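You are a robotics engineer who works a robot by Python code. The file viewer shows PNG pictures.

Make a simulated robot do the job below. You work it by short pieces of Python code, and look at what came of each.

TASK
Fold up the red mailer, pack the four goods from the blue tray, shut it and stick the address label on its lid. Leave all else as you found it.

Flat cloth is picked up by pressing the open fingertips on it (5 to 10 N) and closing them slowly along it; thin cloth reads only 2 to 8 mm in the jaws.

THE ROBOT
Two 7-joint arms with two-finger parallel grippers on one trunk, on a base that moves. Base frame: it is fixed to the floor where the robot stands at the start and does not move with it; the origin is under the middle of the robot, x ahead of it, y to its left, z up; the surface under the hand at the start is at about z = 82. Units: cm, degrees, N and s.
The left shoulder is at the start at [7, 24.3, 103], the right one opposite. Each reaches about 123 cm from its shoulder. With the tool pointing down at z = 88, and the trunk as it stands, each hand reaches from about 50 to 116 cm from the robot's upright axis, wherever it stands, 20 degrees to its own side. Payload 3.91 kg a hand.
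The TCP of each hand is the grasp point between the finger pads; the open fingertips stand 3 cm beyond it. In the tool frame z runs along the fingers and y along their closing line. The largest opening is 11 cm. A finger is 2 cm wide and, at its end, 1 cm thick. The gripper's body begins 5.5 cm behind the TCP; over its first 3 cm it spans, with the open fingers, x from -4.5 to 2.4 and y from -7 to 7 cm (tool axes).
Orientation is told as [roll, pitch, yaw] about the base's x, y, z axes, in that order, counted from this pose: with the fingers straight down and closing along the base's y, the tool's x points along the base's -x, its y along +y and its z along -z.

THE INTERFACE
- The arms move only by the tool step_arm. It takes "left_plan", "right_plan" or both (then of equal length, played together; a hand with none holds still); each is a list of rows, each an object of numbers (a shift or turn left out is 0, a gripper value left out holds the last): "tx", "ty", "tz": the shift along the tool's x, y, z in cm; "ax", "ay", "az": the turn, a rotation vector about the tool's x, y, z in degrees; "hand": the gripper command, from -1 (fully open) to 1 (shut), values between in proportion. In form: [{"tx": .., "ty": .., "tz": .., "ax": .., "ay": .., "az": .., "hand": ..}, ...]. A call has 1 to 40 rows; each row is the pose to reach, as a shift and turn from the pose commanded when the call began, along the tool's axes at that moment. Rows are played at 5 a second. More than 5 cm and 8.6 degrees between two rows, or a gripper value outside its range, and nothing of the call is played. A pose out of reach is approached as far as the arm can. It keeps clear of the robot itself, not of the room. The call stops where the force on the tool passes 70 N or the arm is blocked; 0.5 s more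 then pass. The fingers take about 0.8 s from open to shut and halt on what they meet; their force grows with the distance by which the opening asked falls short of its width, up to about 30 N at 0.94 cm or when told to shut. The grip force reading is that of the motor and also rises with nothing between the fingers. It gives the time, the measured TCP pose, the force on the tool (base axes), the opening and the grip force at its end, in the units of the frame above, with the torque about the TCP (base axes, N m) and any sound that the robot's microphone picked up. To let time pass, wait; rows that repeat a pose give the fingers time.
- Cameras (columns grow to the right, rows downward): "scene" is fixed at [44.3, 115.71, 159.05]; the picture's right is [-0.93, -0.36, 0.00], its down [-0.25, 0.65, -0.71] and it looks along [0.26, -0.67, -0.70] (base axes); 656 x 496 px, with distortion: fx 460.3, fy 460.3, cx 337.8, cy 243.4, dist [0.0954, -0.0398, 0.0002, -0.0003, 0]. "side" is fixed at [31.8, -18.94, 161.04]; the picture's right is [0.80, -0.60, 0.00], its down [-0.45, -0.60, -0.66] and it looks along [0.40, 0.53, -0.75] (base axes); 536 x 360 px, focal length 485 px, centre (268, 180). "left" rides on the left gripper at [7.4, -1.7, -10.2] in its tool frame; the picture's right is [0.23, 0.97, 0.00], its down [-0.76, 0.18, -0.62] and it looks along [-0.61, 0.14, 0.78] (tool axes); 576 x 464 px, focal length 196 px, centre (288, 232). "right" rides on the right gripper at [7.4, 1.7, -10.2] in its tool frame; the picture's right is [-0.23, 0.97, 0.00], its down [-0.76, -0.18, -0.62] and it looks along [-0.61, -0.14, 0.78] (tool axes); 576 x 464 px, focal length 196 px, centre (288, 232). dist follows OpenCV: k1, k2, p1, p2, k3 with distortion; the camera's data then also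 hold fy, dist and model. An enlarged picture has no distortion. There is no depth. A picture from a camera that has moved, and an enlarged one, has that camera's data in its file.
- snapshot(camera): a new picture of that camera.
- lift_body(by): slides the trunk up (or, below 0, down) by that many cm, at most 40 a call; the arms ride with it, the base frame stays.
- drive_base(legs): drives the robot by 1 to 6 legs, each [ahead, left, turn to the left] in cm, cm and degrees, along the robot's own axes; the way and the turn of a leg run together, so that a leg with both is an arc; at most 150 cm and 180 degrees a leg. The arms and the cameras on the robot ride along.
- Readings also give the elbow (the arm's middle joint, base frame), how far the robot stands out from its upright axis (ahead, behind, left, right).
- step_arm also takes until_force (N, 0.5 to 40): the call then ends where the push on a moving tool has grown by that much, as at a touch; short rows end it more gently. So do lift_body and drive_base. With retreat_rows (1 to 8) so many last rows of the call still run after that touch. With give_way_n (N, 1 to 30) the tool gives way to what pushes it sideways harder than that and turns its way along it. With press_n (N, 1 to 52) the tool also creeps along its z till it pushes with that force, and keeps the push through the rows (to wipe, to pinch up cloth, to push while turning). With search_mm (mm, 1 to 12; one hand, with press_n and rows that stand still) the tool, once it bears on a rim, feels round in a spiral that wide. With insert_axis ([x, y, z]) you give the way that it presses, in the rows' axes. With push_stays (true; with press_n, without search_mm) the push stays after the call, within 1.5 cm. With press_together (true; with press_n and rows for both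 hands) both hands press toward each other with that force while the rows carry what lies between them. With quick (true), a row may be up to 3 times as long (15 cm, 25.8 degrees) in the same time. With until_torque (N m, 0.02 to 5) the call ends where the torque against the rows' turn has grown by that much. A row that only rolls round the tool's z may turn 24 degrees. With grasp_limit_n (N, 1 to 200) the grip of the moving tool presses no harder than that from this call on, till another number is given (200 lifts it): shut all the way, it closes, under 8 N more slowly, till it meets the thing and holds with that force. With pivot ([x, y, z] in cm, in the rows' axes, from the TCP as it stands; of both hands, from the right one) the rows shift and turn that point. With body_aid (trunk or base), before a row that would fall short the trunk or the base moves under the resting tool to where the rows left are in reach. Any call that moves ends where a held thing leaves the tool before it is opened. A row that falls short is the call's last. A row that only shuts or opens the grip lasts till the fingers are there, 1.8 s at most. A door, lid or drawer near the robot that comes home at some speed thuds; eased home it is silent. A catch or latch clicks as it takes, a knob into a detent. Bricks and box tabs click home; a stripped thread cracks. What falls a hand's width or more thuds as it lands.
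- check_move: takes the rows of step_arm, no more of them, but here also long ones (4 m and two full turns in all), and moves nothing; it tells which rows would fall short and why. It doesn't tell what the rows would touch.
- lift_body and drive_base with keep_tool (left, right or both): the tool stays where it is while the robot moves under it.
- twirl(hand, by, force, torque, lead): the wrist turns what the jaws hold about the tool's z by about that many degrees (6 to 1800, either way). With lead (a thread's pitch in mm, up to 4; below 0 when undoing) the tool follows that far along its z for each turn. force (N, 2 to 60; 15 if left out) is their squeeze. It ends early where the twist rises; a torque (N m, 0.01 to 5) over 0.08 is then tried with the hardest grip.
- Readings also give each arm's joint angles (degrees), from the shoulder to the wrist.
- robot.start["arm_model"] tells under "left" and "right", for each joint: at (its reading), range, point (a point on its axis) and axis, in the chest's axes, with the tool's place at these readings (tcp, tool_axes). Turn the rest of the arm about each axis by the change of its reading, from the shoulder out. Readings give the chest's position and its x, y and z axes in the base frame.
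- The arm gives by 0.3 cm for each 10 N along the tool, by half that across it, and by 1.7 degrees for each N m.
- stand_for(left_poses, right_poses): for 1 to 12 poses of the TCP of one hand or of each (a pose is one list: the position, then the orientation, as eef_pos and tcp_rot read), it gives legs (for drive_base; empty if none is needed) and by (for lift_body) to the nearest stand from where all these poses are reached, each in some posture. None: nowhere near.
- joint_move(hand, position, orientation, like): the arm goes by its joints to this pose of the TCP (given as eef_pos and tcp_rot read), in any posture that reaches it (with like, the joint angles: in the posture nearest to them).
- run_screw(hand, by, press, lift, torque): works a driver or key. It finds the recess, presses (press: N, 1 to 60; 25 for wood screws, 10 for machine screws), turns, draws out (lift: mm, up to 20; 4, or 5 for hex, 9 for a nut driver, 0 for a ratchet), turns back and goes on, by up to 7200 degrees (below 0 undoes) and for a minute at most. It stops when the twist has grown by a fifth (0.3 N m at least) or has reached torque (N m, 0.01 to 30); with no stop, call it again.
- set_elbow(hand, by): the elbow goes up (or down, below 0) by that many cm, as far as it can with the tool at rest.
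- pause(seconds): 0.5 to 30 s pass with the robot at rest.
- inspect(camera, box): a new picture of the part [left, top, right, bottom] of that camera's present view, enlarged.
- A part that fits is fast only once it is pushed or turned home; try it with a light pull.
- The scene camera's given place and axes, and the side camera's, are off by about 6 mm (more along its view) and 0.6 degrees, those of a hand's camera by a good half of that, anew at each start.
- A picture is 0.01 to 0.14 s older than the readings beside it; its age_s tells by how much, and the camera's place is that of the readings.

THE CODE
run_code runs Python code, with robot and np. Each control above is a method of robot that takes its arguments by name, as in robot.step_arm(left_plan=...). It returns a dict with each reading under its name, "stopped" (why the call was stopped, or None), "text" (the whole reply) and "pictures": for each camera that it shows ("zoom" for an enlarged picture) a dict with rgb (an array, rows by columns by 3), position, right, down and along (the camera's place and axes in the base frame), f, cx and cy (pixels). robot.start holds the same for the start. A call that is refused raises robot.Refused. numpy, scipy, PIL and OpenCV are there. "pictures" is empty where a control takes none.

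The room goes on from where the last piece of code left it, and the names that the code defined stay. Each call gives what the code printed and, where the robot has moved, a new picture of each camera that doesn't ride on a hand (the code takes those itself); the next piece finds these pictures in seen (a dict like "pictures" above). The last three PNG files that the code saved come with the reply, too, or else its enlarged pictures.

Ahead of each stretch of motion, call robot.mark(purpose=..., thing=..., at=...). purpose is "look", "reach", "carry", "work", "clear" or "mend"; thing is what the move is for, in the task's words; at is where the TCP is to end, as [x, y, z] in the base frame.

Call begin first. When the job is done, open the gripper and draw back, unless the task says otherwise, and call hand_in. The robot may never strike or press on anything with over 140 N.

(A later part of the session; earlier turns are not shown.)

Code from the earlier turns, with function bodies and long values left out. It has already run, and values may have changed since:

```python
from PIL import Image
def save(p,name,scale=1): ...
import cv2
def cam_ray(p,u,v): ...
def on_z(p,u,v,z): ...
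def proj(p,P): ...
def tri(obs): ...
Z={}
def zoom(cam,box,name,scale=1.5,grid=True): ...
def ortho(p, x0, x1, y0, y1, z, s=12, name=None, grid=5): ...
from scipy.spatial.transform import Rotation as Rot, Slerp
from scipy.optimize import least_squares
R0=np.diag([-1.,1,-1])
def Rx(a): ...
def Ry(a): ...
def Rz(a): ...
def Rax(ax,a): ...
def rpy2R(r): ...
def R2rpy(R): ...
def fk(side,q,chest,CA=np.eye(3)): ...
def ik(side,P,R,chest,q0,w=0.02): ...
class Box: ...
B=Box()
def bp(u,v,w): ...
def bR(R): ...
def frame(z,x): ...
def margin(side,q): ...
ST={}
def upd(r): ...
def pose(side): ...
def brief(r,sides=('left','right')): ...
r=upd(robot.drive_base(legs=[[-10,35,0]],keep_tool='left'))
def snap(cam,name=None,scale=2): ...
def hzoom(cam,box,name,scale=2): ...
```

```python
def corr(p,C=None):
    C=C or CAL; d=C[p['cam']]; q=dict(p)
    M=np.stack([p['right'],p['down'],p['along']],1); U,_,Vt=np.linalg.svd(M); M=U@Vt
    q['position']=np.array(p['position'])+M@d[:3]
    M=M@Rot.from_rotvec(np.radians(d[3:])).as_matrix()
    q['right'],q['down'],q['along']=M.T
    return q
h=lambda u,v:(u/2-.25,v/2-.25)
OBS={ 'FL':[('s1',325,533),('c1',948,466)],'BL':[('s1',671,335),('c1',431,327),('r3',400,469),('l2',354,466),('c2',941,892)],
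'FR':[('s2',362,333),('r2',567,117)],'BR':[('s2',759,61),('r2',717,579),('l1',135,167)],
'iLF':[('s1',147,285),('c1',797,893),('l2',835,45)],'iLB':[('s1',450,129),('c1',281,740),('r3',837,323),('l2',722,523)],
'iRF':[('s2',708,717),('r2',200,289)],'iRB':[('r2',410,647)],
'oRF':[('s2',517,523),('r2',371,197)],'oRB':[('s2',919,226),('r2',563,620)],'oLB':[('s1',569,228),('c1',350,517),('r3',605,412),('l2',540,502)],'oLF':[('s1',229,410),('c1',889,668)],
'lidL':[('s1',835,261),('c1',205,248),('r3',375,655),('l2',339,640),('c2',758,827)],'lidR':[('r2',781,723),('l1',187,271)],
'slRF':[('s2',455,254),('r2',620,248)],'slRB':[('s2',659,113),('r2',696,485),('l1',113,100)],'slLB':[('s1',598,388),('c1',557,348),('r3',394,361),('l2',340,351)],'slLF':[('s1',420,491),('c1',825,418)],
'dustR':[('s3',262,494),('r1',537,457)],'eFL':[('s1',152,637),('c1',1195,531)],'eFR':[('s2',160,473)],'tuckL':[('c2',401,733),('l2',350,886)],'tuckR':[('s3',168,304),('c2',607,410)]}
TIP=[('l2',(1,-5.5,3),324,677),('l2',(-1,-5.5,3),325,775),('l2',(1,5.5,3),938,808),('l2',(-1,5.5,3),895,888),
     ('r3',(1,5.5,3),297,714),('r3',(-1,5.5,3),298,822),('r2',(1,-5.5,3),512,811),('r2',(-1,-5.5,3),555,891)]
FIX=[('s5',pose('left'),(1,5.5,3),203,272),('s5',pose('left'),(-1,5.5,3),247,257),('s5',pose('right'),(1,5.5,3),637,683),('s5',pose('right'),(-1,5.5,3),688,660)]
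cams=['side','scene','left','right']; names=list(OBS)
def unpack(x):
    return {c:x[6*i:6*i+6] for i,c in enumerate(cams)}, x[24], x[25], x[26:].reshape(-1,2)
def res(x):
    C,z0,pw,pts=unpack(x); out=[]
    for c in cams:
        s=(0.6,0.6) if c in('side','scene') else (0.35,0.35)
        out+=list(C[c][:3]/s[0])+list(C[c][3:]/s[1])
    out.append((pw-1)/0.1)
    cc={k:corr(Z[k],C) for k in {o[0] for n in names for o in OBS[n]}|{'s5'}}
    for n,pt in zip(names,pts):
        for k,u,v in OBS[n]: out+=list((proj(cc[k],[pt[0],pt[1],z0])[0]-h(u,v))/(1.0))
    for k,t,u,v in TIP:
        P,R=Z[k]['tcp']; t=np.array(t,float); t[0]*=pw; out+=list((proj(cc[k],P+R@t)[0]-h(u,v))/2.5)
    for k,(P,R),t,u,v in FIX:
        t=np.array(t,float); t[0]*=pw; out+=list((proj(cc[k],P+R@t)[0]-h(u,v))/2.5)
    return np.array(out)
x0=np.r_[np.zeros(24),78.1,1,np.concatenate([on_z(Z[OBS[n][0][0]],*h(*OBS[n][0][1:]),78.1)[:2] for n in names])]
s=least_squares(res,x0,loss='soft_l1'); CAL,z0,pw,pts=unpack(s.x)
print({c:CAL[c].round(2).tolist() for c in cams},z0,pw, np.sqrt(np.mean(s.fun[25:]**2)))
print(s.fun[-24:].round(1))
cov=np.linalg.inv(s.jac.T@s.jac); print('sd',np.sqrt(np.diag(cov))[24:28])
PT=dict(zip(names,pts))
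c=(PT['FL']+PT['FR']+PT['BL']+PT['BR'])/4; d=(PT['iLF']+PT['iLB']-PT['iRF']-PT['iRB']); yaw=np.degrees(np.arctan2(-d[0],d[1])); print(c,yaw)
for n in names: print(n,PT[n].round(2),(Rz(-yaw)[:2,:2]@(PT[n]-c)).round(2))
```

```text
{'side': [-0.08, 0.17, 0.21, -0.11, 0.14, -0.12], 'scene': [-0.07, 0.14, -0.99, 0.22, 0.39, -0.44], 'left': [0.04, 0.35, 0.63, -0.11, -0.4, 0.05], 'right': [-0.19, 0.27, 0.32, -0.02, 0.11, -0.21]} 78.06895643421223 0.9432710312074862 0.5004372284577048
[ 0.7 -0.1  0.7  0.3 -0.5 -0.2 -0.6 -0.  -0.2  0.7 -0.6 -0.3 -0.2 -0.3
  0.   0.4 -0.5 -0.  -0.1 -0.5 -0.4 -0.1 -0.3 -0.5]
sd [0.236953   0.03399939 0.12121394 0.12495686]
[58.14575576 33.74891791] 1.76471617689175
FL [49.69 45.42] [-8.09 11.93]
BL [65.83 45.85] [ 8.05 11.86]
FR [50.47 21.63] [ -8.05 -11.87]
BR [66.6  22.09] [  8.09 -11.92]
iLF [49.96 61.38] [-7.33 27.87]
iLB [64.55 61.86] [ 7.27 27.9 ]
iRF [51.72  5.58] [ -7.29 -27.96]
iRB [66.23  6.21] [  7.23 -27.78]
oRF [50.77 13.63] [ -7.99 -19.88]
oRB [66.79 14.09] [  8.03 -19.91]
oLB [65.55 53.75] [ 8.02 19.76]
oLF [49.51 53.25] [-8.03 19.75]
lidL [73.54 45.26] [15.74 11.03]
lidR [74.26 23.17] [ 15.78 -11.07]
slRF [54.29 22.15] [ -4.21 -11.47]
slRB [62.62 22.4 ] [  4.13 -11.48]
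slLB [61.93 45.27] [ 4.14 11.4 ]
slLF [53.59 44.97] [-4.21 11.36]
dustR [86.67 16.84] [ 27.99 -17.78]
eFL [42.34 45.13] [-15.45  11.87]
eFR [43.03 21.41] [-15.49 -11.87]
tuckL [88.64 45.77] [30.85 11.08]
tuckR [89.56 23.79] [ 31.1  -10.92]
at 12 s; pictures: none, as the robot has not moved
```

```python
B.c=np.array([58.15,33.75,78.07]); B.yaw=1.76
U,V=8.07,12.0
A0=dict(f=0,b=0,lid=0,tuck=0,dL=0,dR=0,eFL=0,eFR=0,eBL=0,eBR=0,oL=0,oR=0,s1L=0,s2L=0,s1R=0,s2R=0)
ANG=dict(A0)
def hinge(T,pt,ax,a):
    R,t=T; Ri=Rax(ax,a); pt=np.array(pt,float); return (R@Ri, t+R@(pt-Ri@pt))
def panels(A=None,T0=None,frames=False):
    A={**ANG,**(A or {})}; T0=T0 or (Rz(B.yaw),B.c); w=-0.08; F={}; G={}
    F['base']=T0; G['base']=[(-U,-V),(U,-V),(U,V),(-U,V)]
    F['f']=hinge(T0,(-U,0,w),(0,1,0),A['f']); G['f']=[(-U,-11.87),(-U,11.87),(-15.47,11.87),(-15.47,-11.87)]
    F['b']=hinge(T0,(U,0,w),(0,-1,0),A['b']); G['b']=[(U,-11.87),(U,11.87),(15.75,11.87),(15.75,-11.87)]
    F['lid']=hinge(F['b'],(15.75,0,w),(0,-1,0),A['lid']); G['lid']=[(15.75,-11.05),(15.75,11.05),(31,11.05),(31,-11.05)]
    F['tuck']=hinge(F['lid'],(31,0,w),(0,-1,0),A['tuck']); G['tuck']=[(31,-10.7),(31,10.7),(36.5,10.5),(37.7,9.9),(38.2,8.7),(38.2,-8.7),(37.7,-9.9),(36.5,-10.5)]
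    for n,s in (('L',1),('R',-1)):
        F['eF'+n]=hinge(F['f'],(0,s*11.87,w),(s,0,0),A['eF'+n]); G['eF'+n]=[(-8.25,s*11.87),(-8.25,s*19.0),(-8.65,s*19.4),(-13.8,s*19.4),(-15.05,s*17),(-15.4,s*11.87)]
        F['eB'+n]=hinge(F['b'],(0,s*11.87,w),(s,0,0),A['eB'+n]); G['eB'+n]=[(8.25,s*11.87),(8.25,s*19.0),(8.65,s*19.4),(13.8,s*19.4),(15.05,s*17),(15.4,s*11.87)]
        F['d'+n]=hinge(F['lid'],(0,s*11.05,w),(s,0,0),A['d'+n]); G['d'+n]=[(15.85,s*11.05),(16.2,s*12.6),(17.3,s*14.3),(19.5,s*16.2),(22.3,s*17.8),(28,s*17.8),(30.3,s*11.05)]
        F['o'+n]=hinge(T0,(0,s*V,w),(s,0,0),A['o'+n]); G['o'+n]=[(-8.02,s*V),(8.02,s*V),(8.02,s*19.85),(-8.02,s*19.85)]
        F['s1'+n]=hinge(F['o'+n],(0,s*19.85,w),(s,0,0),A['s1'+n]); G['s1'+n]=[(-7.55,s*19.85),(7.55,s*19.85),(7.55,s*20.45),(-7.55,s*20.45)]
        F['s2'+n]=hinge(F['s1'+n],(0,s*20.45,w),(s,0,0),A['s2'+n]); G['s2'+n]=[(-7.55,s*20.45),(7.55,s*20.45),(7.28,s*27.88),(-7.28,s*27.88)]
    if frames: return F,G
    return {k:np.array([F[k][0]@np.array([a,b,0.])+F[k][1] for a,b in G[k]]) for k in G}
def hand_boxes(side,gap):
    g=gap/2; sy=-1 if side=='left' else 1; out={}
    for s in (1,-1):
        out['tip%+d'%s]=(np.array([0,s*(g+.5),1.5]),np.array([1,.5,1.5]),np.eye(3))
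        out['fin%+d'%s]=(np.array([0,s*(g+.72),-2.75]),np.array([1.1,.72,2.75]),np.eye(3))
    out['body']=(np.array([-1.05,0,-7]),np.array([3.45,max(5.6,g+1.5),1.5]),np.eye(3))
    out['back']=(np.array([-.6,0,-11.5]),np.array([3.9,5.4,3]),np.eye(3))
    out['wrist']=(np.array([0,0,-19.5]),np.array([4.8,4.8,5]),np.eye(3))
    M=np.array([[-.23*sy,.97,0],[-.76,-.18*sy,-.62],[-.61,-.14*sy,.78]]).T; Uu,_,Vt=np.linalg.svd(M); M=Uu@Vt
    out['cam']=(np.array([7.4,1.7*sy,-10.2])-1.6*M[:,2],np.array([2.2,2.2,1.7]),M)
    return out
def poly_pts(P,step=0.4):
    n=np.cross(P[1]-P[0],P[2]-P[0]); n/=np.linalg.norm(n); a=(P[1]-P[0])/np.linalg.norm(P[1]-P[0]); b=np.cross(n,a)
    q=np.stack([(P-P[0])@a,(P-P[0])@b],1); pts=[]
    for i in range(len(P)):
        L=np.linalg.norm(P[(i+1)%len(P)]-P[i]); pts+=list(np.linspace(P[i],P[(i+1)%len(P)],int(L/step*2)+2))
    xs,ys=np.meshgrid(np.arange(q[:,0].min(),q[:,0].max(),step),np.arange(q[:,1].min(),q[:,1].max(),step)); g=np.stack([xs.ravel(),ys.ravel()],1)
    cr=np.array([(q[(i+1)%len(q),0]-q[i,0])*(g[:,1]-q[i,1])-(q[(i+1)%len(q),1]-q[i,1])*(g[:,0]-q[i,0]) for i in range(len(q))])
    g=g[(cr>=-1e-6).all(0)|(cr<=1e-6).all(0)]
    return np.vstack([np.array(pts),P[0]+g[:,:1]*a+g[:,1:]*b])
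def box_sd(pts,P,R,bx):
    c,hh,M=bx; q=np.abs(((pts-P)@R-c)@M)-hh
    return np.linalg.norm(np.maximum(q,0),axis=1)+np.minimum(q.max(1),0)
def box_pts(P,R,bx,n=4):
    c,hh,M=bx; g=np.array(np.meshgrid(*[np.linspace(-1,1,n)]*3)).reshape(3,-1).T
    return (g*hh@M.T+c)@R.T+P
def clear(side,P,R,gap,A=None,other=None,thr=1.0,T0=None,skip=()):
    out=[]; HB=hand_boxes(side,gap)
    for k,pl in panels(A,T0).items():
        if k in skip: continue
        pts=poly_pts(pl)
        for n,bx in HB.items():
            d=box_sd(pts,P,R,bx).min()
            if d<thr: out.append(f'{n}/{k}:{d:.1f}')
    for n,bx in HB.items():
        pts=box_pts(P,R,bx); on=pts[(pts[:,0]>43.3)&(pts[:,1]>6)]
        if len(on) and on[:,2].min()-77.9<thr: out.append(f'{n}/table:{on[:,2].min()-77.9:.1f}')
        on=pts[(pts[:,0]>55.5)&(pts[:,1]<6.5)]
        if len(on) and on[:,2].min()-82<thr+1: out.append(f'{n}/bench:{on[:,2].min()-82:.1f}')
        if other:
            s2,P2,R2,g2=other
            for n2,b2 in hand_boxes(s2,g2).items():
                d=box_sd(pts,P2,R2,b2).min()
                if d<thr+1.5: out.append(f'{n}/other {n2}:{d:.1f}')
    return out
def draw_line(im,p,a,b,col,scale):
    pts=np.linspace(a,b,12); ok=((pts-p['position'])@p['along'])>1
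    uv=(proj(p,pts)+.5)*scale-.5
    for i in range(11):
        if ok[i] and ok[i+1] and np.abs(uv[i:i+2]).max()<1e4: cv2.line(im,tuple((uv[i]*16).astype(int).tolist()),tuple((uv[i+1]*16).astype(int).tolist()),col,1,cv2.LINE_AA,4)
def overlay(p,name,A=None,hands=(),scale=2,T0=None,only=None,gain=1.3,extra=()):
    q=corr(p); im=cv2.resize(np.clip(np.asarray(p['rgb'])*gain,0,255).astype('uint8'),None,fx=scale,fy=scale,interpolation=cv2.INTER_CUBIC)
    for k,pl in panels(A,T0).items():
        if only is not None and k not in only: continue
        for i in range(len(pl)): draw_line(im,q,pl[i],pl[(i+1)%len(pl)],(0,255,255),scale)
    for s in hands:
        P,R=pose(s)
        for n,bx in hand_boxes(s,ST[s+'_gripper_width']).items():
            c=box_pts(P,R,bx,2)
            for i in range(8):
                for j in (1,2,4):
                    if i&j==0: draw_line(im,q,c[i],c[i|j],(255,255,0),scale)
    for a,b in extra: draw_line(im,q,np.array(a,float),np.array(b,float),(0,255,0),scale)
    Image.fromarray(im).save(name+'.png')
overlay(Z['sall'],'ov1'); overlay(Z['s5'],'ov2',hands=('left','right')); 
p=hzoom('scene',[340,0,500,190],'c5'); overlay(p,'c5',hands=('right',))
for k,u,v in [('s1',0,288),('s1',100,465),('s2',205,530),('s2',325,712),('c1',1057,708),('c1',962,1000)]:
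    X=on_z(corr(Z[k]),*h(u,v),77.7); print(k,X.round(2),(Rz(-B.yaw)@(X-B.c)).round(2))
```

```text
s1 [45.02 65.23 77.7 ] [-12.16  31.86  -0.37]
s1 [44.28 54.02 77.7 ] [-13.24  20.69  -0.37]
s2 [43.23 19.2  77.7 ] [-15.36 -14.08  -0.37]
s2 [43.15 12.41 77.7 ] [-15.65 -20.86  -0.37]
c1 [44.78 52.61 77.7 ] [-12.78  19.26  -0.37]
c1 [45.09 62.75 77.7 ] [-12.16  29.38  -0.37]
at 12 s; pictures: ov1.png, ov2.png, c5.png
```

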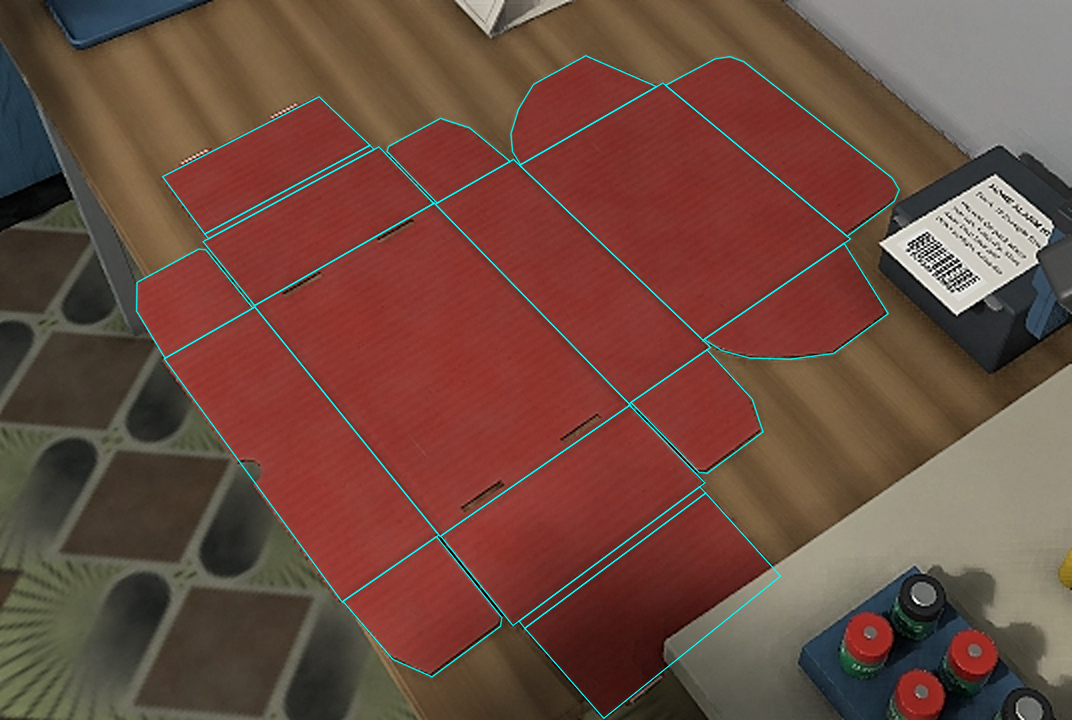

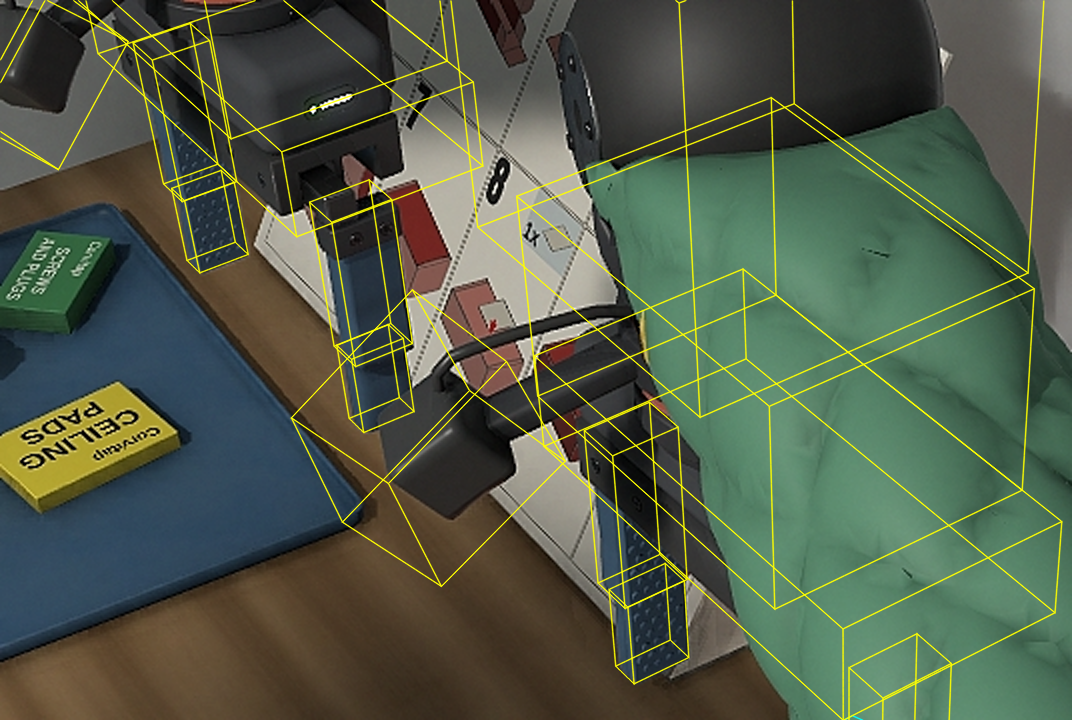

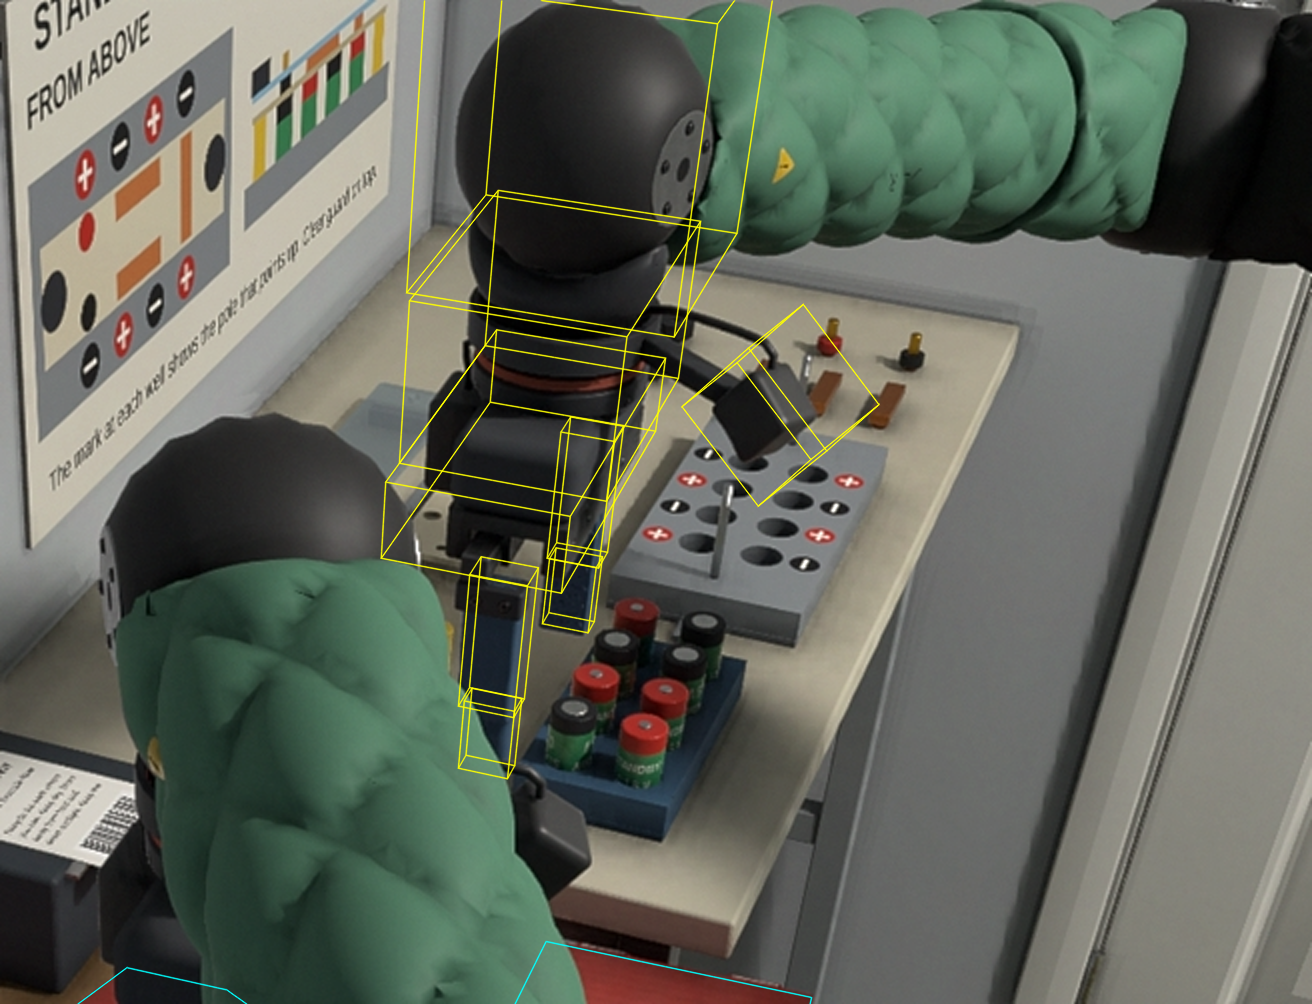

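```python
_hb=hand_boxes
def hand_boxes(side,gap):
    o=_hb(side,gap); c,hh,M=o['cam']; o['cam']=(c+0.3*M[:,2],np.array([1.6,1.6,1.5]),M)
    o['body']=(np.array([-1.05,0,-7]),np.array([3.45,max(5.2,gap/2+1.5),1.5]),np.eye(3))
    o['back']=(np.array([-.5,0,-11.5]),np.array([4.0,5.0,3]),np.eye(3))
    o['wrist']=(np.array([0,0,-19.5]),np.array([4.5,4.5,5]),np.eye(3))
    return o
from scipy.interpolate import PchipInterpolator, CubicSpline
from scipy.spatial.transform import RotationSpline
GAP={'left':11.,'right':11.}
def g2h(g): return float(np.clip(1-2*g/11.,-1,1))
def dense(side,keys,start=None,smooth=True):
    P,R=start[:2] if start else pose(side); g=start[2] if start else GAP[side]
    K=[(P,R,g)]
    for k in keys: K.append((np.array(k[0],float),k[1],K[-1][2] if len(k)<3 or k[2] is None else k[2]))
    d=[0]
    for a,b in zip(K,K[1:]):
        d.append(d[-1]+max(np.linalg.norm(a[0]-b[0]),np.degrees(Rot.from_matrix(a[1].T@b[1]).magnitude())*0.25,abs(a[2]-b[2])*.3,1e-3))
    d=np.array(d); t=np.linspace(0,d[-1],600); Ps=np.array([k[0] for k in K]); gs=np.array([k[2] for k in K])
    rs=Rot.from_matrix(np.array([k[1] for k in K])); Q=rs.as_quat()
    for i in range(1,len(Q)):
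        if Q[i]@Q[i-1]<0: Q[i]*=-1
    if smooth and len(K)>2:
        Pd=PchipInterpolator(d,Ps)(t); Rd=Rot.from_quat(PchipInterpolator(d,Q)(t))
    else:
        Pd=np.stack([np.interp(t,d,Ps[:,i]) for i in range(3)],1); Rd=Slerp(d,rs)(t)
    return Pd,Rd,np.interp(t,d,gs)
def cost(D,v,w):
    Pd,Rd,gd=D
    c=np.maximum.reduce([np.linalg.norm(np.diff(Pd,axis=0),axis=1)/v,np.degrees((Rd[:-1].inv()*Rd[1:]).magnitude())/w,np.abs(np.diff(gd))/2.5])+1e-9
    return np.r_[0,np.cumsum(c)]
def sample(D,c,n,e=2.0):
    sp=np.minimum(1,np.minimum((np.arange(n)+1)/(e+1),(n-np.arange(n))/(e+1))); s=np.cumsum(sp)/sp.sum()*c[-1]
    idx=np.interp(s,c,np.arange(len(c))); Pd,Rd,gd=D; sl=Slerp(np.arange(len(c)),Rd); ar=np.arange(len(c))
    return [(np.array([np.interp(i,ar,Pd[:,j]) for j in range(3)]),sl(min(i,len(c)-1)).as_matrix(),float(np.interp(i,ar,gd))) for i in idx]
def plan(left=None,right=None,v=3.5,w=7.5,smooth=True,e=2.0,n=None):
    D={s:dense(s,k,smooth=smooth) for s,k in (('left',left),('right',right)) if k}
    C={s:cost(D[s],v,w) for s in D}
    n=n or int(np.ceil(max(c[-1] for c in C.values())+e))
    return {s:sample(D[s],C[s],n,e) for s in D}
def rows(side,T,ref=None):
    P0_,R0_=ref or pose(side); out=[]; last=GAP[side]
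    for P,R,g in T:
        t=R0_.T@(P-P0_); a=np.degrees(Rot.from_matrix(R0_.T@R).as_rotvec())
        r=dict(zip(('tx','ty','tz','ax','ay','az'),[round(float(x),3) for x in np.r_[t,a]]))
        if abs(g-last)>1e-6: r['hand']=round(g2h(g),4); last=g
        out.append(r)
    return out
def check(PL):
    n=len(next(iter(PL.values()))); idx=np.unique(np.linspace(0,n-1,min(n,40)).round().astype(int))
    r=robot.check_move(**{s+'_plan':rows(s,[PL[s][i] for i in idx]) for s in PL}); print(n,'rows:',r['text'][:900])
def run(PL,quiet=False,**kw):
    n=len(next(iter(PL.values()))); k=int(np.ceil(n/40)); m=int(np.ceil(n/k))
    for i in range(0,n,m):
        r=upd(robot.step_arm(**{s+'_plan':rows(s,PL[s][i:i+m]) for s in PL},**kw))
        for s in PL: GAP[s]=PL[s][min(i+m,n)-1][2]
        if r['stopped']: break
    if not quiet or r['stopped']: brief(r)
    for s in PL:
        err=np.linalg.norm(pose(s)[0]-PL[s][-1][0]); ea=np.degrees(Rot.from_matrix(pose(s)[1].T@PL[s][-1][1]).magnitude())
        if err>0.25 or ea>1: print('  off',s,(pose(s)[0]-PL[s][-1][0]).round(2),round(ea,1))
    return r
def sweep(PL,A=None,thr=1.0,every=1,skip=()):
    n=len(next(iter(PL.values())))
    for i in sorted(set(range(0,n,every))|{n-1}):
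        cur={s:(PL[s][i] if s in PL else (*pose(s),GAP[s])) for s in ('left','right')}
        for s in PL:
            o='right' if s=='left' else 'left'
            c=clear(s,*cur[s],A=(A(i/(n-1)) if callable(A) else A),other=(o,*cur[o]),thr=thr,skip=skip)
            if c: print(i,s,c)
def tipk(T,R,g=None,off=(0,0,3)):
    # key from a point of the hand (tool offset) given in the box frame
    R=bR(R); return (bp(*T)-R@np.array(off,float),R,g)
def mark(purpose,thing,PL=None,side=None,at=None):
    if at is None: at=PL[side or next(iter(PL))][-1][0]
    robot.mark(purpose=purpose,thing=thing,at=[round(float(a),1) for a in at])
RLf=lambda phi: Ry(phi-90)@Rz(-90)@R0     # left hand at the front wall; tool -y is the outer finger
print(RLf(10).round(2))
kL=[tipk((-12,16,19),Ry(-35)@Rz(-50)@R0,7),tipk((-19.5,11,6),RLf(22),4.5),tipk((-18.0,10.3,-0.9),RLf(10),3.5,off=(0,-1.75,3))]
kR=[tipk((1,-7,1.0),R0,3.0)]
PL=plan(kL,kR); check(PL); sweep(PL,every=2); print(PL['left'][-1][0],PL['right'][-1][0])
```

```text
[[-0.    0.17  0.98]
 [ 1.    0.    0.  ]
 [-0.    0.98 -0.17]]
19 rows: left hand would fall short: row 9, 10, 11, 12, 13, 14, 15, 16, 17, 18, 19 (row 9: joint 4 at its end (1 is at the shoulder); short by 1.2 cm and 3.0 degrees; another posture of the arm reaches the last pose; with body_aid the robot looks for a place from which the rows are in reach)
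[37.1928595  43.41090167 79.4143581 ] [59.364519   26.78401524 82.07      ]
at 12 s; pictures: scene, side
```

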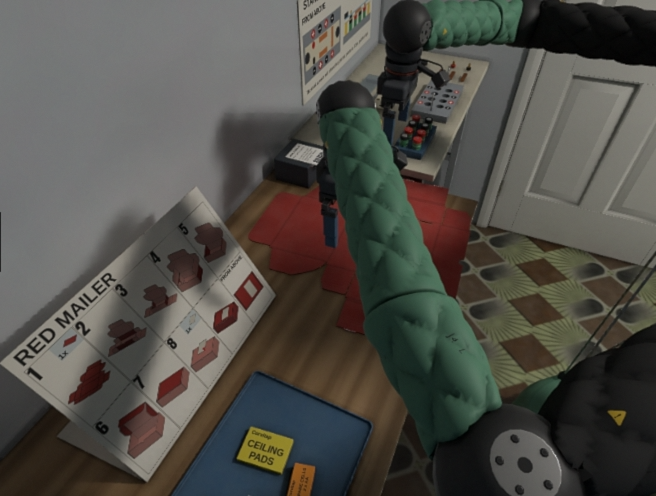

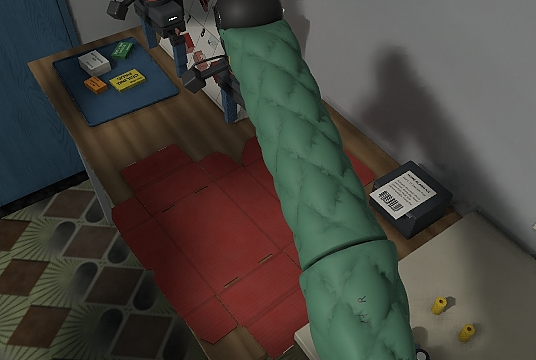

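```python
kL=[tipk((-6,18,11),Ry(-10)@Rz(-40)@R0,8),tipk((-17,12.5,3.5),Ry(-45)@Rz(-80)@R0,5),tipk((-18.0,10.3,-0.9),RLf(12),3.5,off=(0,-1.75,3))]
PL=plan(kL,kR); check(PL); sweep(PL,every=1)
def simq(side,T,every=3):
    q=np.array(ST[side+'_joint angles']); ch=np.array(ST['chest position'])
    for i,(P,R,g) in enumerate(T):
        q,e=ik(side,P,R,ch,q)
        if i%every==0 or i==len(T)-1: print(i,q.round(0),round(e,2),round(margin(side,q)),fk(side,q,ch)[2][3].round(0))
simq('left',PL['left'])
```

```text
20 rows: every row is in reach
0 [ 79.  50. -76. 109.  85. -97.  56.] 0.0 18 [ 35.  98. 119.]
3 [ 74.  51. -79. 117.  78. -92.  47.] 0.01 23 [ 33.  98. 116.]
6 [ 70.  52. -85. 127.  65. -87.  38.] 0.01 17 [ 32.  99. 113.]
9 [ 67.  50. -93. 136.  45. -87.  32.] 0.01 8 [ 32.  98. 111.]
12 [  65.   47. -104.  141.   19.  -92.   27.] 0.01 3 [ 33.  95. 108.]
15 [  62.   41. -116.  140.  -11. -101.   25.] 0.01 4 [ 35.  91. 103.]
18 [  60.   35. -125.  133.  -34. -110.   23.] 0.01 5 [ 36.  87. 100.]
19 [  60.   34. -126.  132.  -36. -111.   23.] 0.0 4 [ 37.  87. 100.]
at 12 s; pictures: scene, side
```

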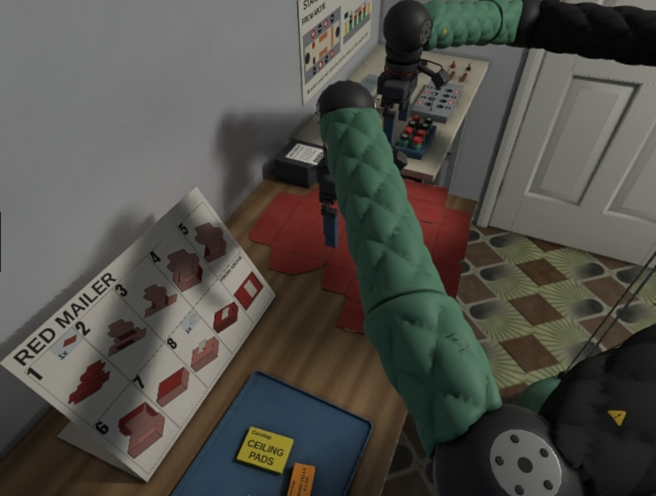

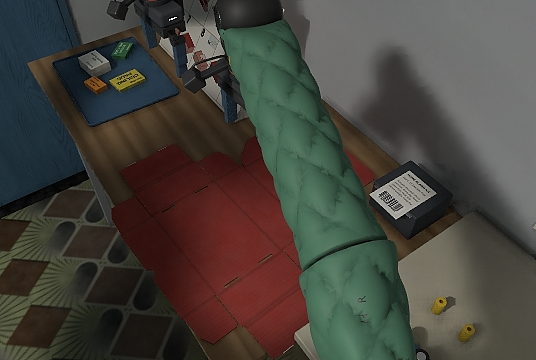

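```python
kL=[tipk((-6,18,11),Ry(-10)@Rz(-40)@R0,8),tipk((-17,12.5,3.5),Ry(-42)@Rz(-80)@R0,5),tipk((-17.5,10.3,-1.1),RLf(20),3.5,off=(0,-1.75,3))]
def wallQ(th,rho,v,dn=-0.1):
    t=np.radians(th); return np.array([-U,v,-0.08])+rho*np.array([-np.cos(t),0,np.sin(t)])+dn*np.array([np.sin(t),0,np.cos(t)])
def foldkeys(g=3.5):
    o=(0,-g/2,3); K=[tipk((-14.3,10.3,-1.0),RLf(20),g,off=o)]
    for th,rho,phi in [(5,6.1,20),(20,5.6,24),(40,4.9,38),(60,4.5,55),(80,4.5,72),(100,4.5,85),(118,4.5,95),(135,4.5,105)]:
        K.append(tipk(wallQ(th,rho,10.3),RLf(phi),g,off=o))
    return K
back=[tipk((-7.0,10.3,4.4),RLf(97)),tipk((-8.3,10.3,4.4),RLf(90))]
def earkey(side,front,a,r,w,g,lean=0,flip=0,twist=None):
    s=1 if side=='L' else -1; f=-1 if front else 1; t=np.radians(a)
    T=np.array([f*(U+0.0),s*11.87,w])+r*np.array([-f*np.sin(t),s*np.cos(t),0])
    tw=a if twist is None else twist
    return tipk(T,Rz(s*f*tw)@Rx(-s*lean)@Rz(-90*s+flip)@R0,g)
ear=[earkey('L',True,a,4.5,4.0,1.0) for a in (0,30,60,90,120,140)]
PLt=plan(kL+foldkeys()+back+ear); check(PLt); simq('left',PLt['left'],5)
```

```text
55 rows: left hand would fall short: row 35, 36, 37, 38, 39, 40 (row 35: joint 6, 7 at its end (1 is at the shoulder); short by 0.2 cm and 60.0 degrees; another posture of the arm reaches the last pose; with body_aid the robot looks for a place from which the rows are in reach)
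0 [ 79.  50. -76. 109.  85. -97.  56.] 0.0 18 [ 35.  98. 119.]
5 [ 71.  52. -83. 124.  70. -88.  41.] 0.01 20 [ 32.  99. 114.]
10 [ 67.  50. -96. 138.  38. -88.  29.] 0.01 6 [ 32.  97. 110.]
15 [  62.   41. -115.  139.   -8. -100.   24.] 0.01 5 [ 35.  91. 104.]
20 [  66.   39. -115.  136.   -8.  -98.   20.] 0.02 8 [ 37.  90. 106.]
25 [  74.   43. -102.  129.   44.  -82.    5.] 0.02 15 [ 38.  92. 113.]
30 [ 73.  38. -95. 107.  88. -84. -20.] 0.01 31 [ 41.  89. 112.]
35 [ 74.  48. -98. 122.  71. -79. -18.] 0.01 22 [ 35.  96. 115.]
40 [  78.   46. -101.  118.   73.  -77.  -56.] 0.01 26 [ 37.  95. 116.]
45 [  80.   42. -103.  116.   75.  -76.  -92.] 0.01 28 [ 39.  92. 117.]
50 [  82.   39. -106.  116.   76.  -74. -127.] 0.01 28 [ 41.  90. 119.]
54 [  84.   37. -107.  116.   76.  -73. -147.] 0.0 25 [ 42.  89. 119.]
at 12 s; pictures: scene, side
```

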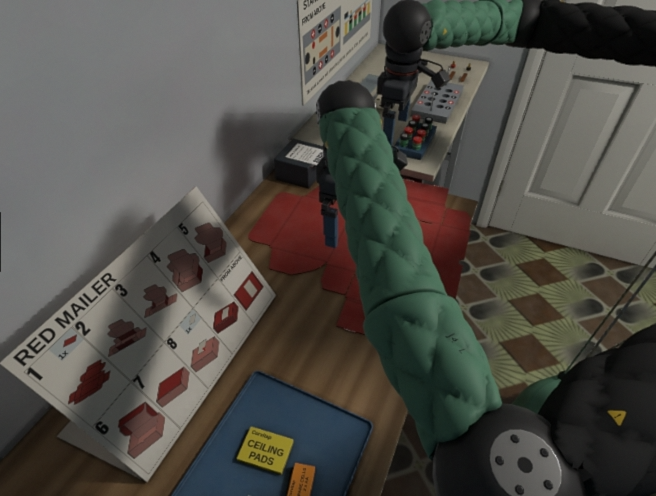

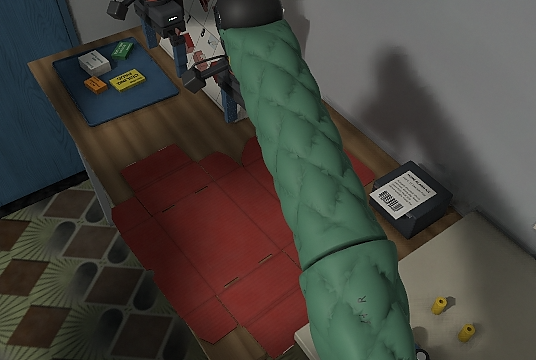

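```python
def rows(side,T,ref=None):
    P0_,R0_=ref or pose(side); out=[]; last=GAP[side]; prev=np.zeros(3)
    for P,R,g in T:
        t=R0_.T@(P-P0_); a=np.degrees(Rot.from_matrix(R0_.T@R).as_rotvec()); n=np.linalg.norm(a)
        if n>1:
            b=a*(n-360)/n
            if np.linalg.norm(b-prev)<np.linalg.norm(a-prev): a=b
        prev=a
        r=dict(zip(('tx','ty','tz','ax','ay','az'),[round(float(x),3) for x in np.r_[t,a]]))
        if abs(g-last)>1e-6: r['hand']=round(g2h(g),4); last=g
        out.append(r)
    return out
check(PLt)
PL=plan(kL,kR); check(PL); sweep(PL)
mark('reach','red mailer (front wall; right hand holds the base)',PL,'left')
run(PL)
p=snap('left','l3'); overlay(p,'l3',hands=('left',))
p=snap('right','r4'); overlay(p,'r4')
```

```text
55 rows: every row is in reach
20 rows: every row is in reach
t 17.2 stopped: None
  left [38.08, 43.44, 79.84] [69.8, 0.4, -88.1] F [-0.6, 0.1, 0.5] T [0.01, 0.0, 0.02] w 3.52 g 0.0 q [57, 38, -118, 135, -30, -106, 18] el [33, 89, 99]
  right [59.35, 26.82, 82.11] [0.1, 0.2, 1.6] F [0.0, 0.9, -0.5] T [0.01, 0.0, 0.01] w 3.06 g 0.0 q [65, 36, -84, 107, -112, 87, -111] el [38, -19, 106]
  >> left joints allow a turn about the tool's z of: [220.0, -230.0] | right joints allow a turn about the tool's z of: [300.0, -60.0]
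at 17 s; pictures: scene, side, l3.png, r4.png
```

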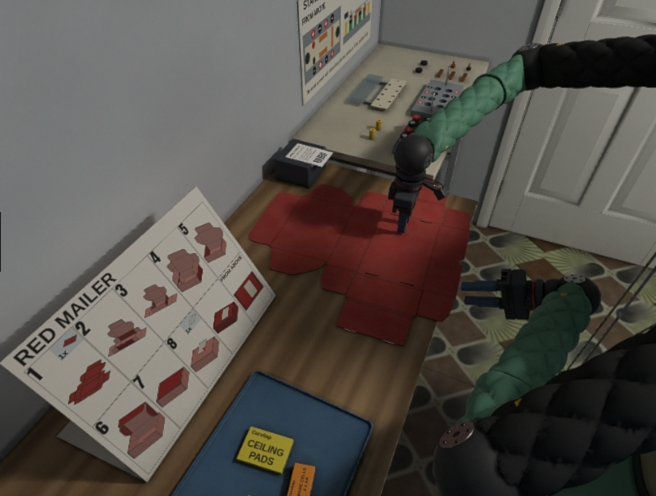

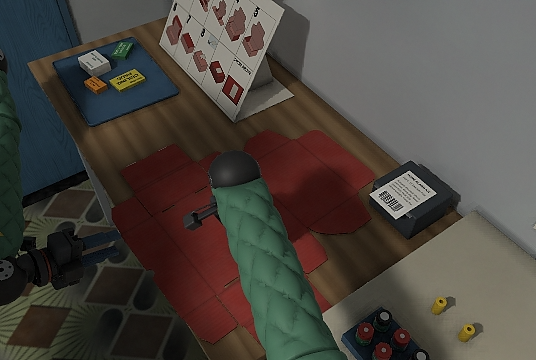

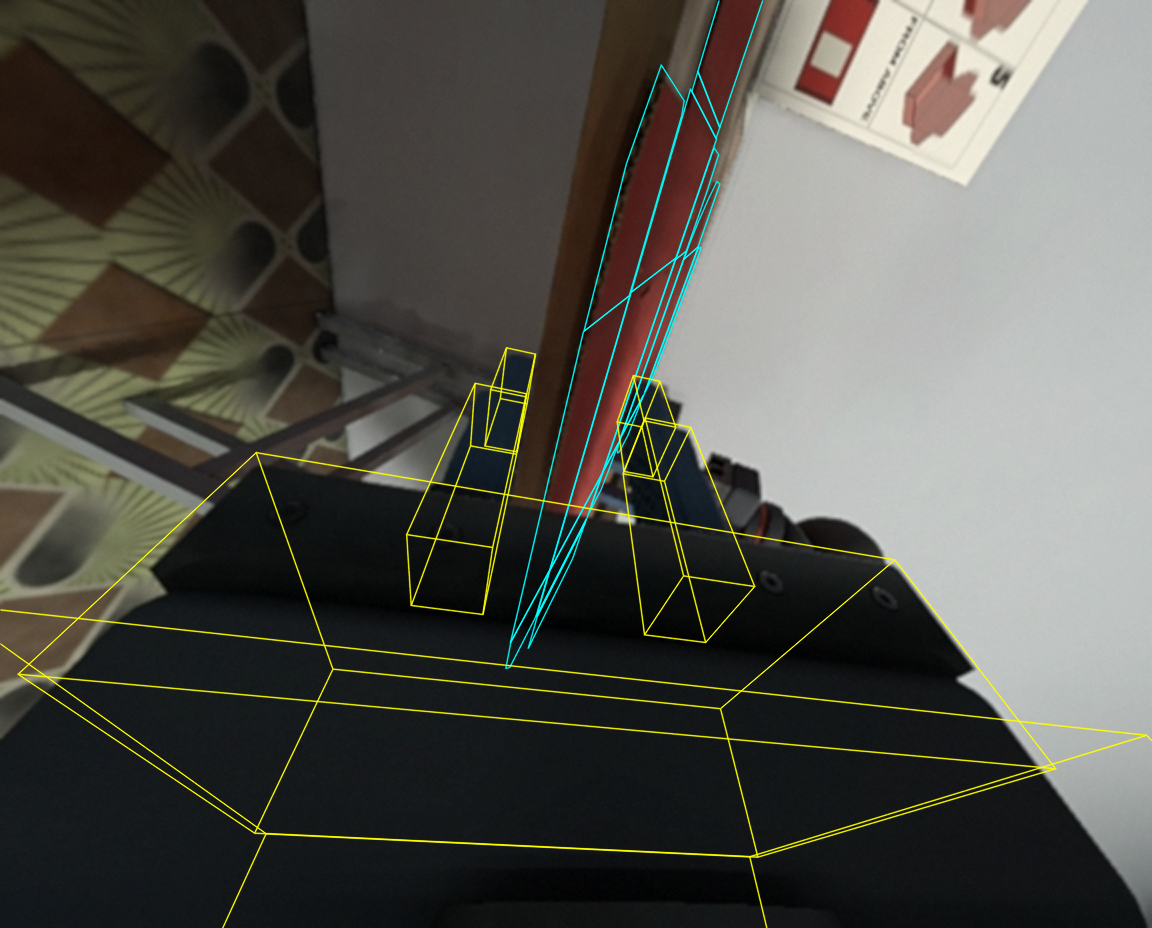

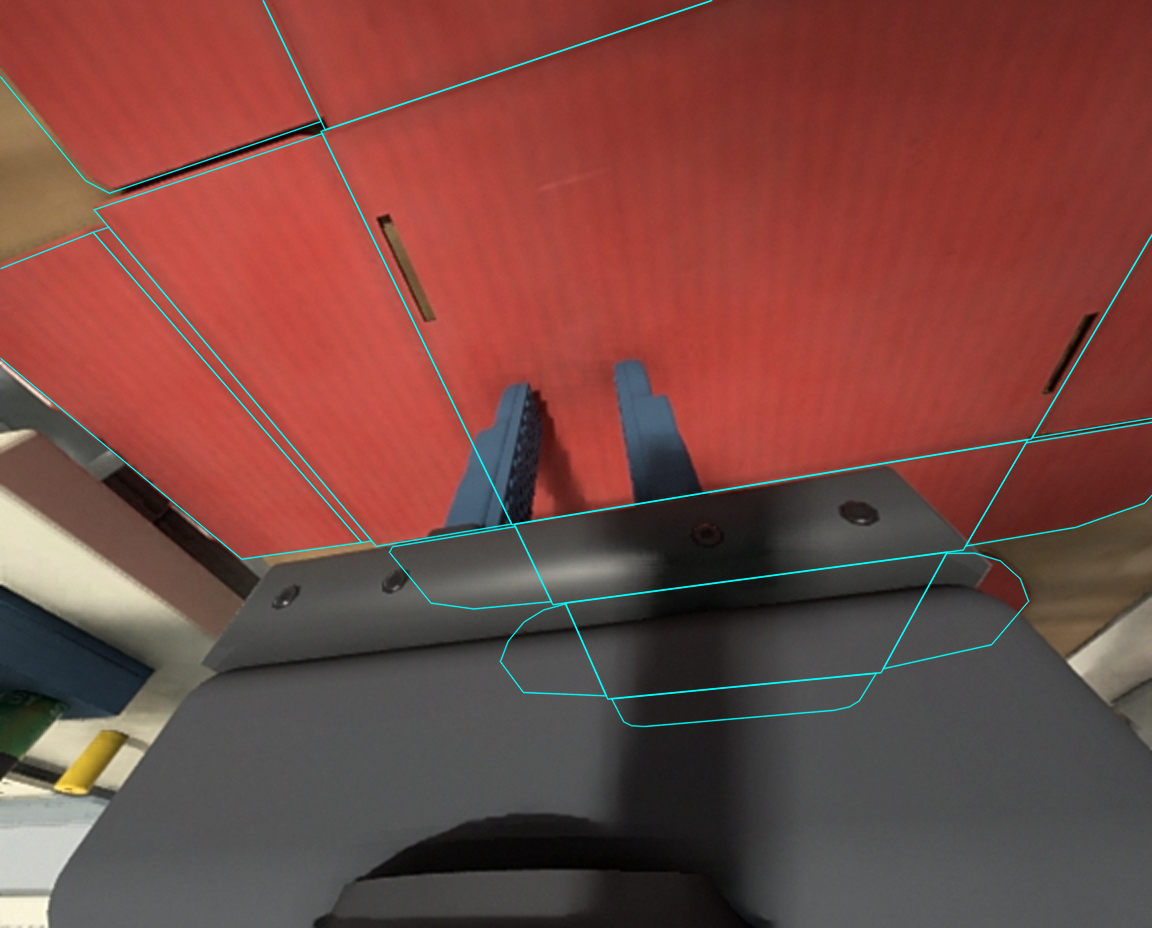

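```python
mark('work','red mailer (hold the base down)',at=pose('right')[0]-[0,0,1.05])
r=upd(robot.step_arm(right_plan=[{'tz':0.35},{'tz':0.65},{'tz':0.65},{'tz':0.65}],press_n=10,push_stays=True)); brief(r)
```

```text
t 18.4 stopped: None
  left [38.08, 43.47, 79.83] [69.8, 0.4, -88.1] F [0.3, 0.1, -0.9] T [0.0, 0.0, -0.01] w 3.52 g 0.0 q [57, 38, -118, 135, -30, -106, 18] el [34, 90, 99]
  right [59.26, 26.85, 81.31] [0.1, 0.2, 1.6] F [-3.3, 0.1, 10.7] T [-0.07, 0.05, 0.01] w 3.07 g 1.0 q [64, 36, -84, 107, -113, 86, -111] el [39, -19, 105]
  >> right joints allow a turn about the tool's z of: [300.0, -60.0] | left_mean force: [0.26, -0.02, -0.32] | right_mean force: [-2.3, -0.4, 14.05]
at 18 s; pictures: scene, side
```

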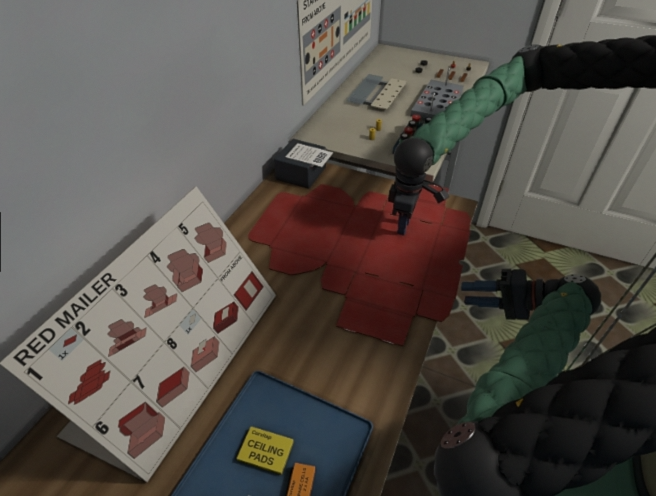

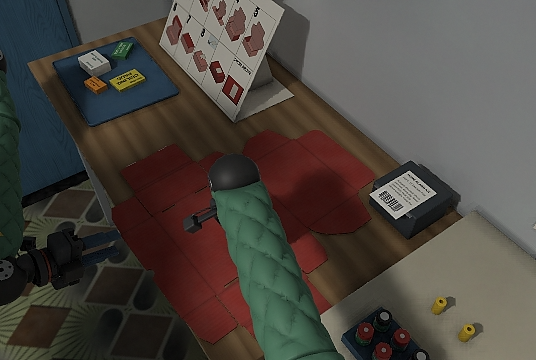

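```python
B.c[2]=78.25
K=foldkeys(); K[0]=tipk((-14.35,10.3,-1.1),RLf(20),3.5,off=(0,-1.75,3))
PL=plan(K,v=1.3,w=6); PL['left']+= [PL['left'][-1]]*2; check(PL)
mark('work','red mailer (fold the front wall up)',PL)
run(PL)
ANG['f']=135
p=snap('left','l4'); overlay(p,'l4')
p=hzoom('scene',[330,170,530,360],'c6'); overlay(p,'c6')
```

```text
23 rows: every row is in reach
t 23.1 stopped: None
  left [55.16, 43.92, 83.89] [-14.7, -0.4, -88.4] F [-3.1, 1.0, 2.6] T [0.0, 0.0, -0.04] w 3.54 g 0.8 q [68, 39, -86, 108, 84, -90, -19] el [39, 90, 108]
  right [59.51, 26.9, 81.28] [0.1, -0.1, 2.0] F [4.0, 1.8, 7.9] T [-0.04, -0.11, 0.0] w 3.01 g 0.3 q [64, 36, -84, 107, -113, 86, -112] el [39, -19, 105]
  >> left joints allow a turn about the tool's z of: [150.0, -190.0] | left_mean force: [-2.43, 0.09, 2.25] | right_mean force: [4.65, 0.93, 9.45]
at 23 s; pictures: scene, side, l4.png, c6.png
```

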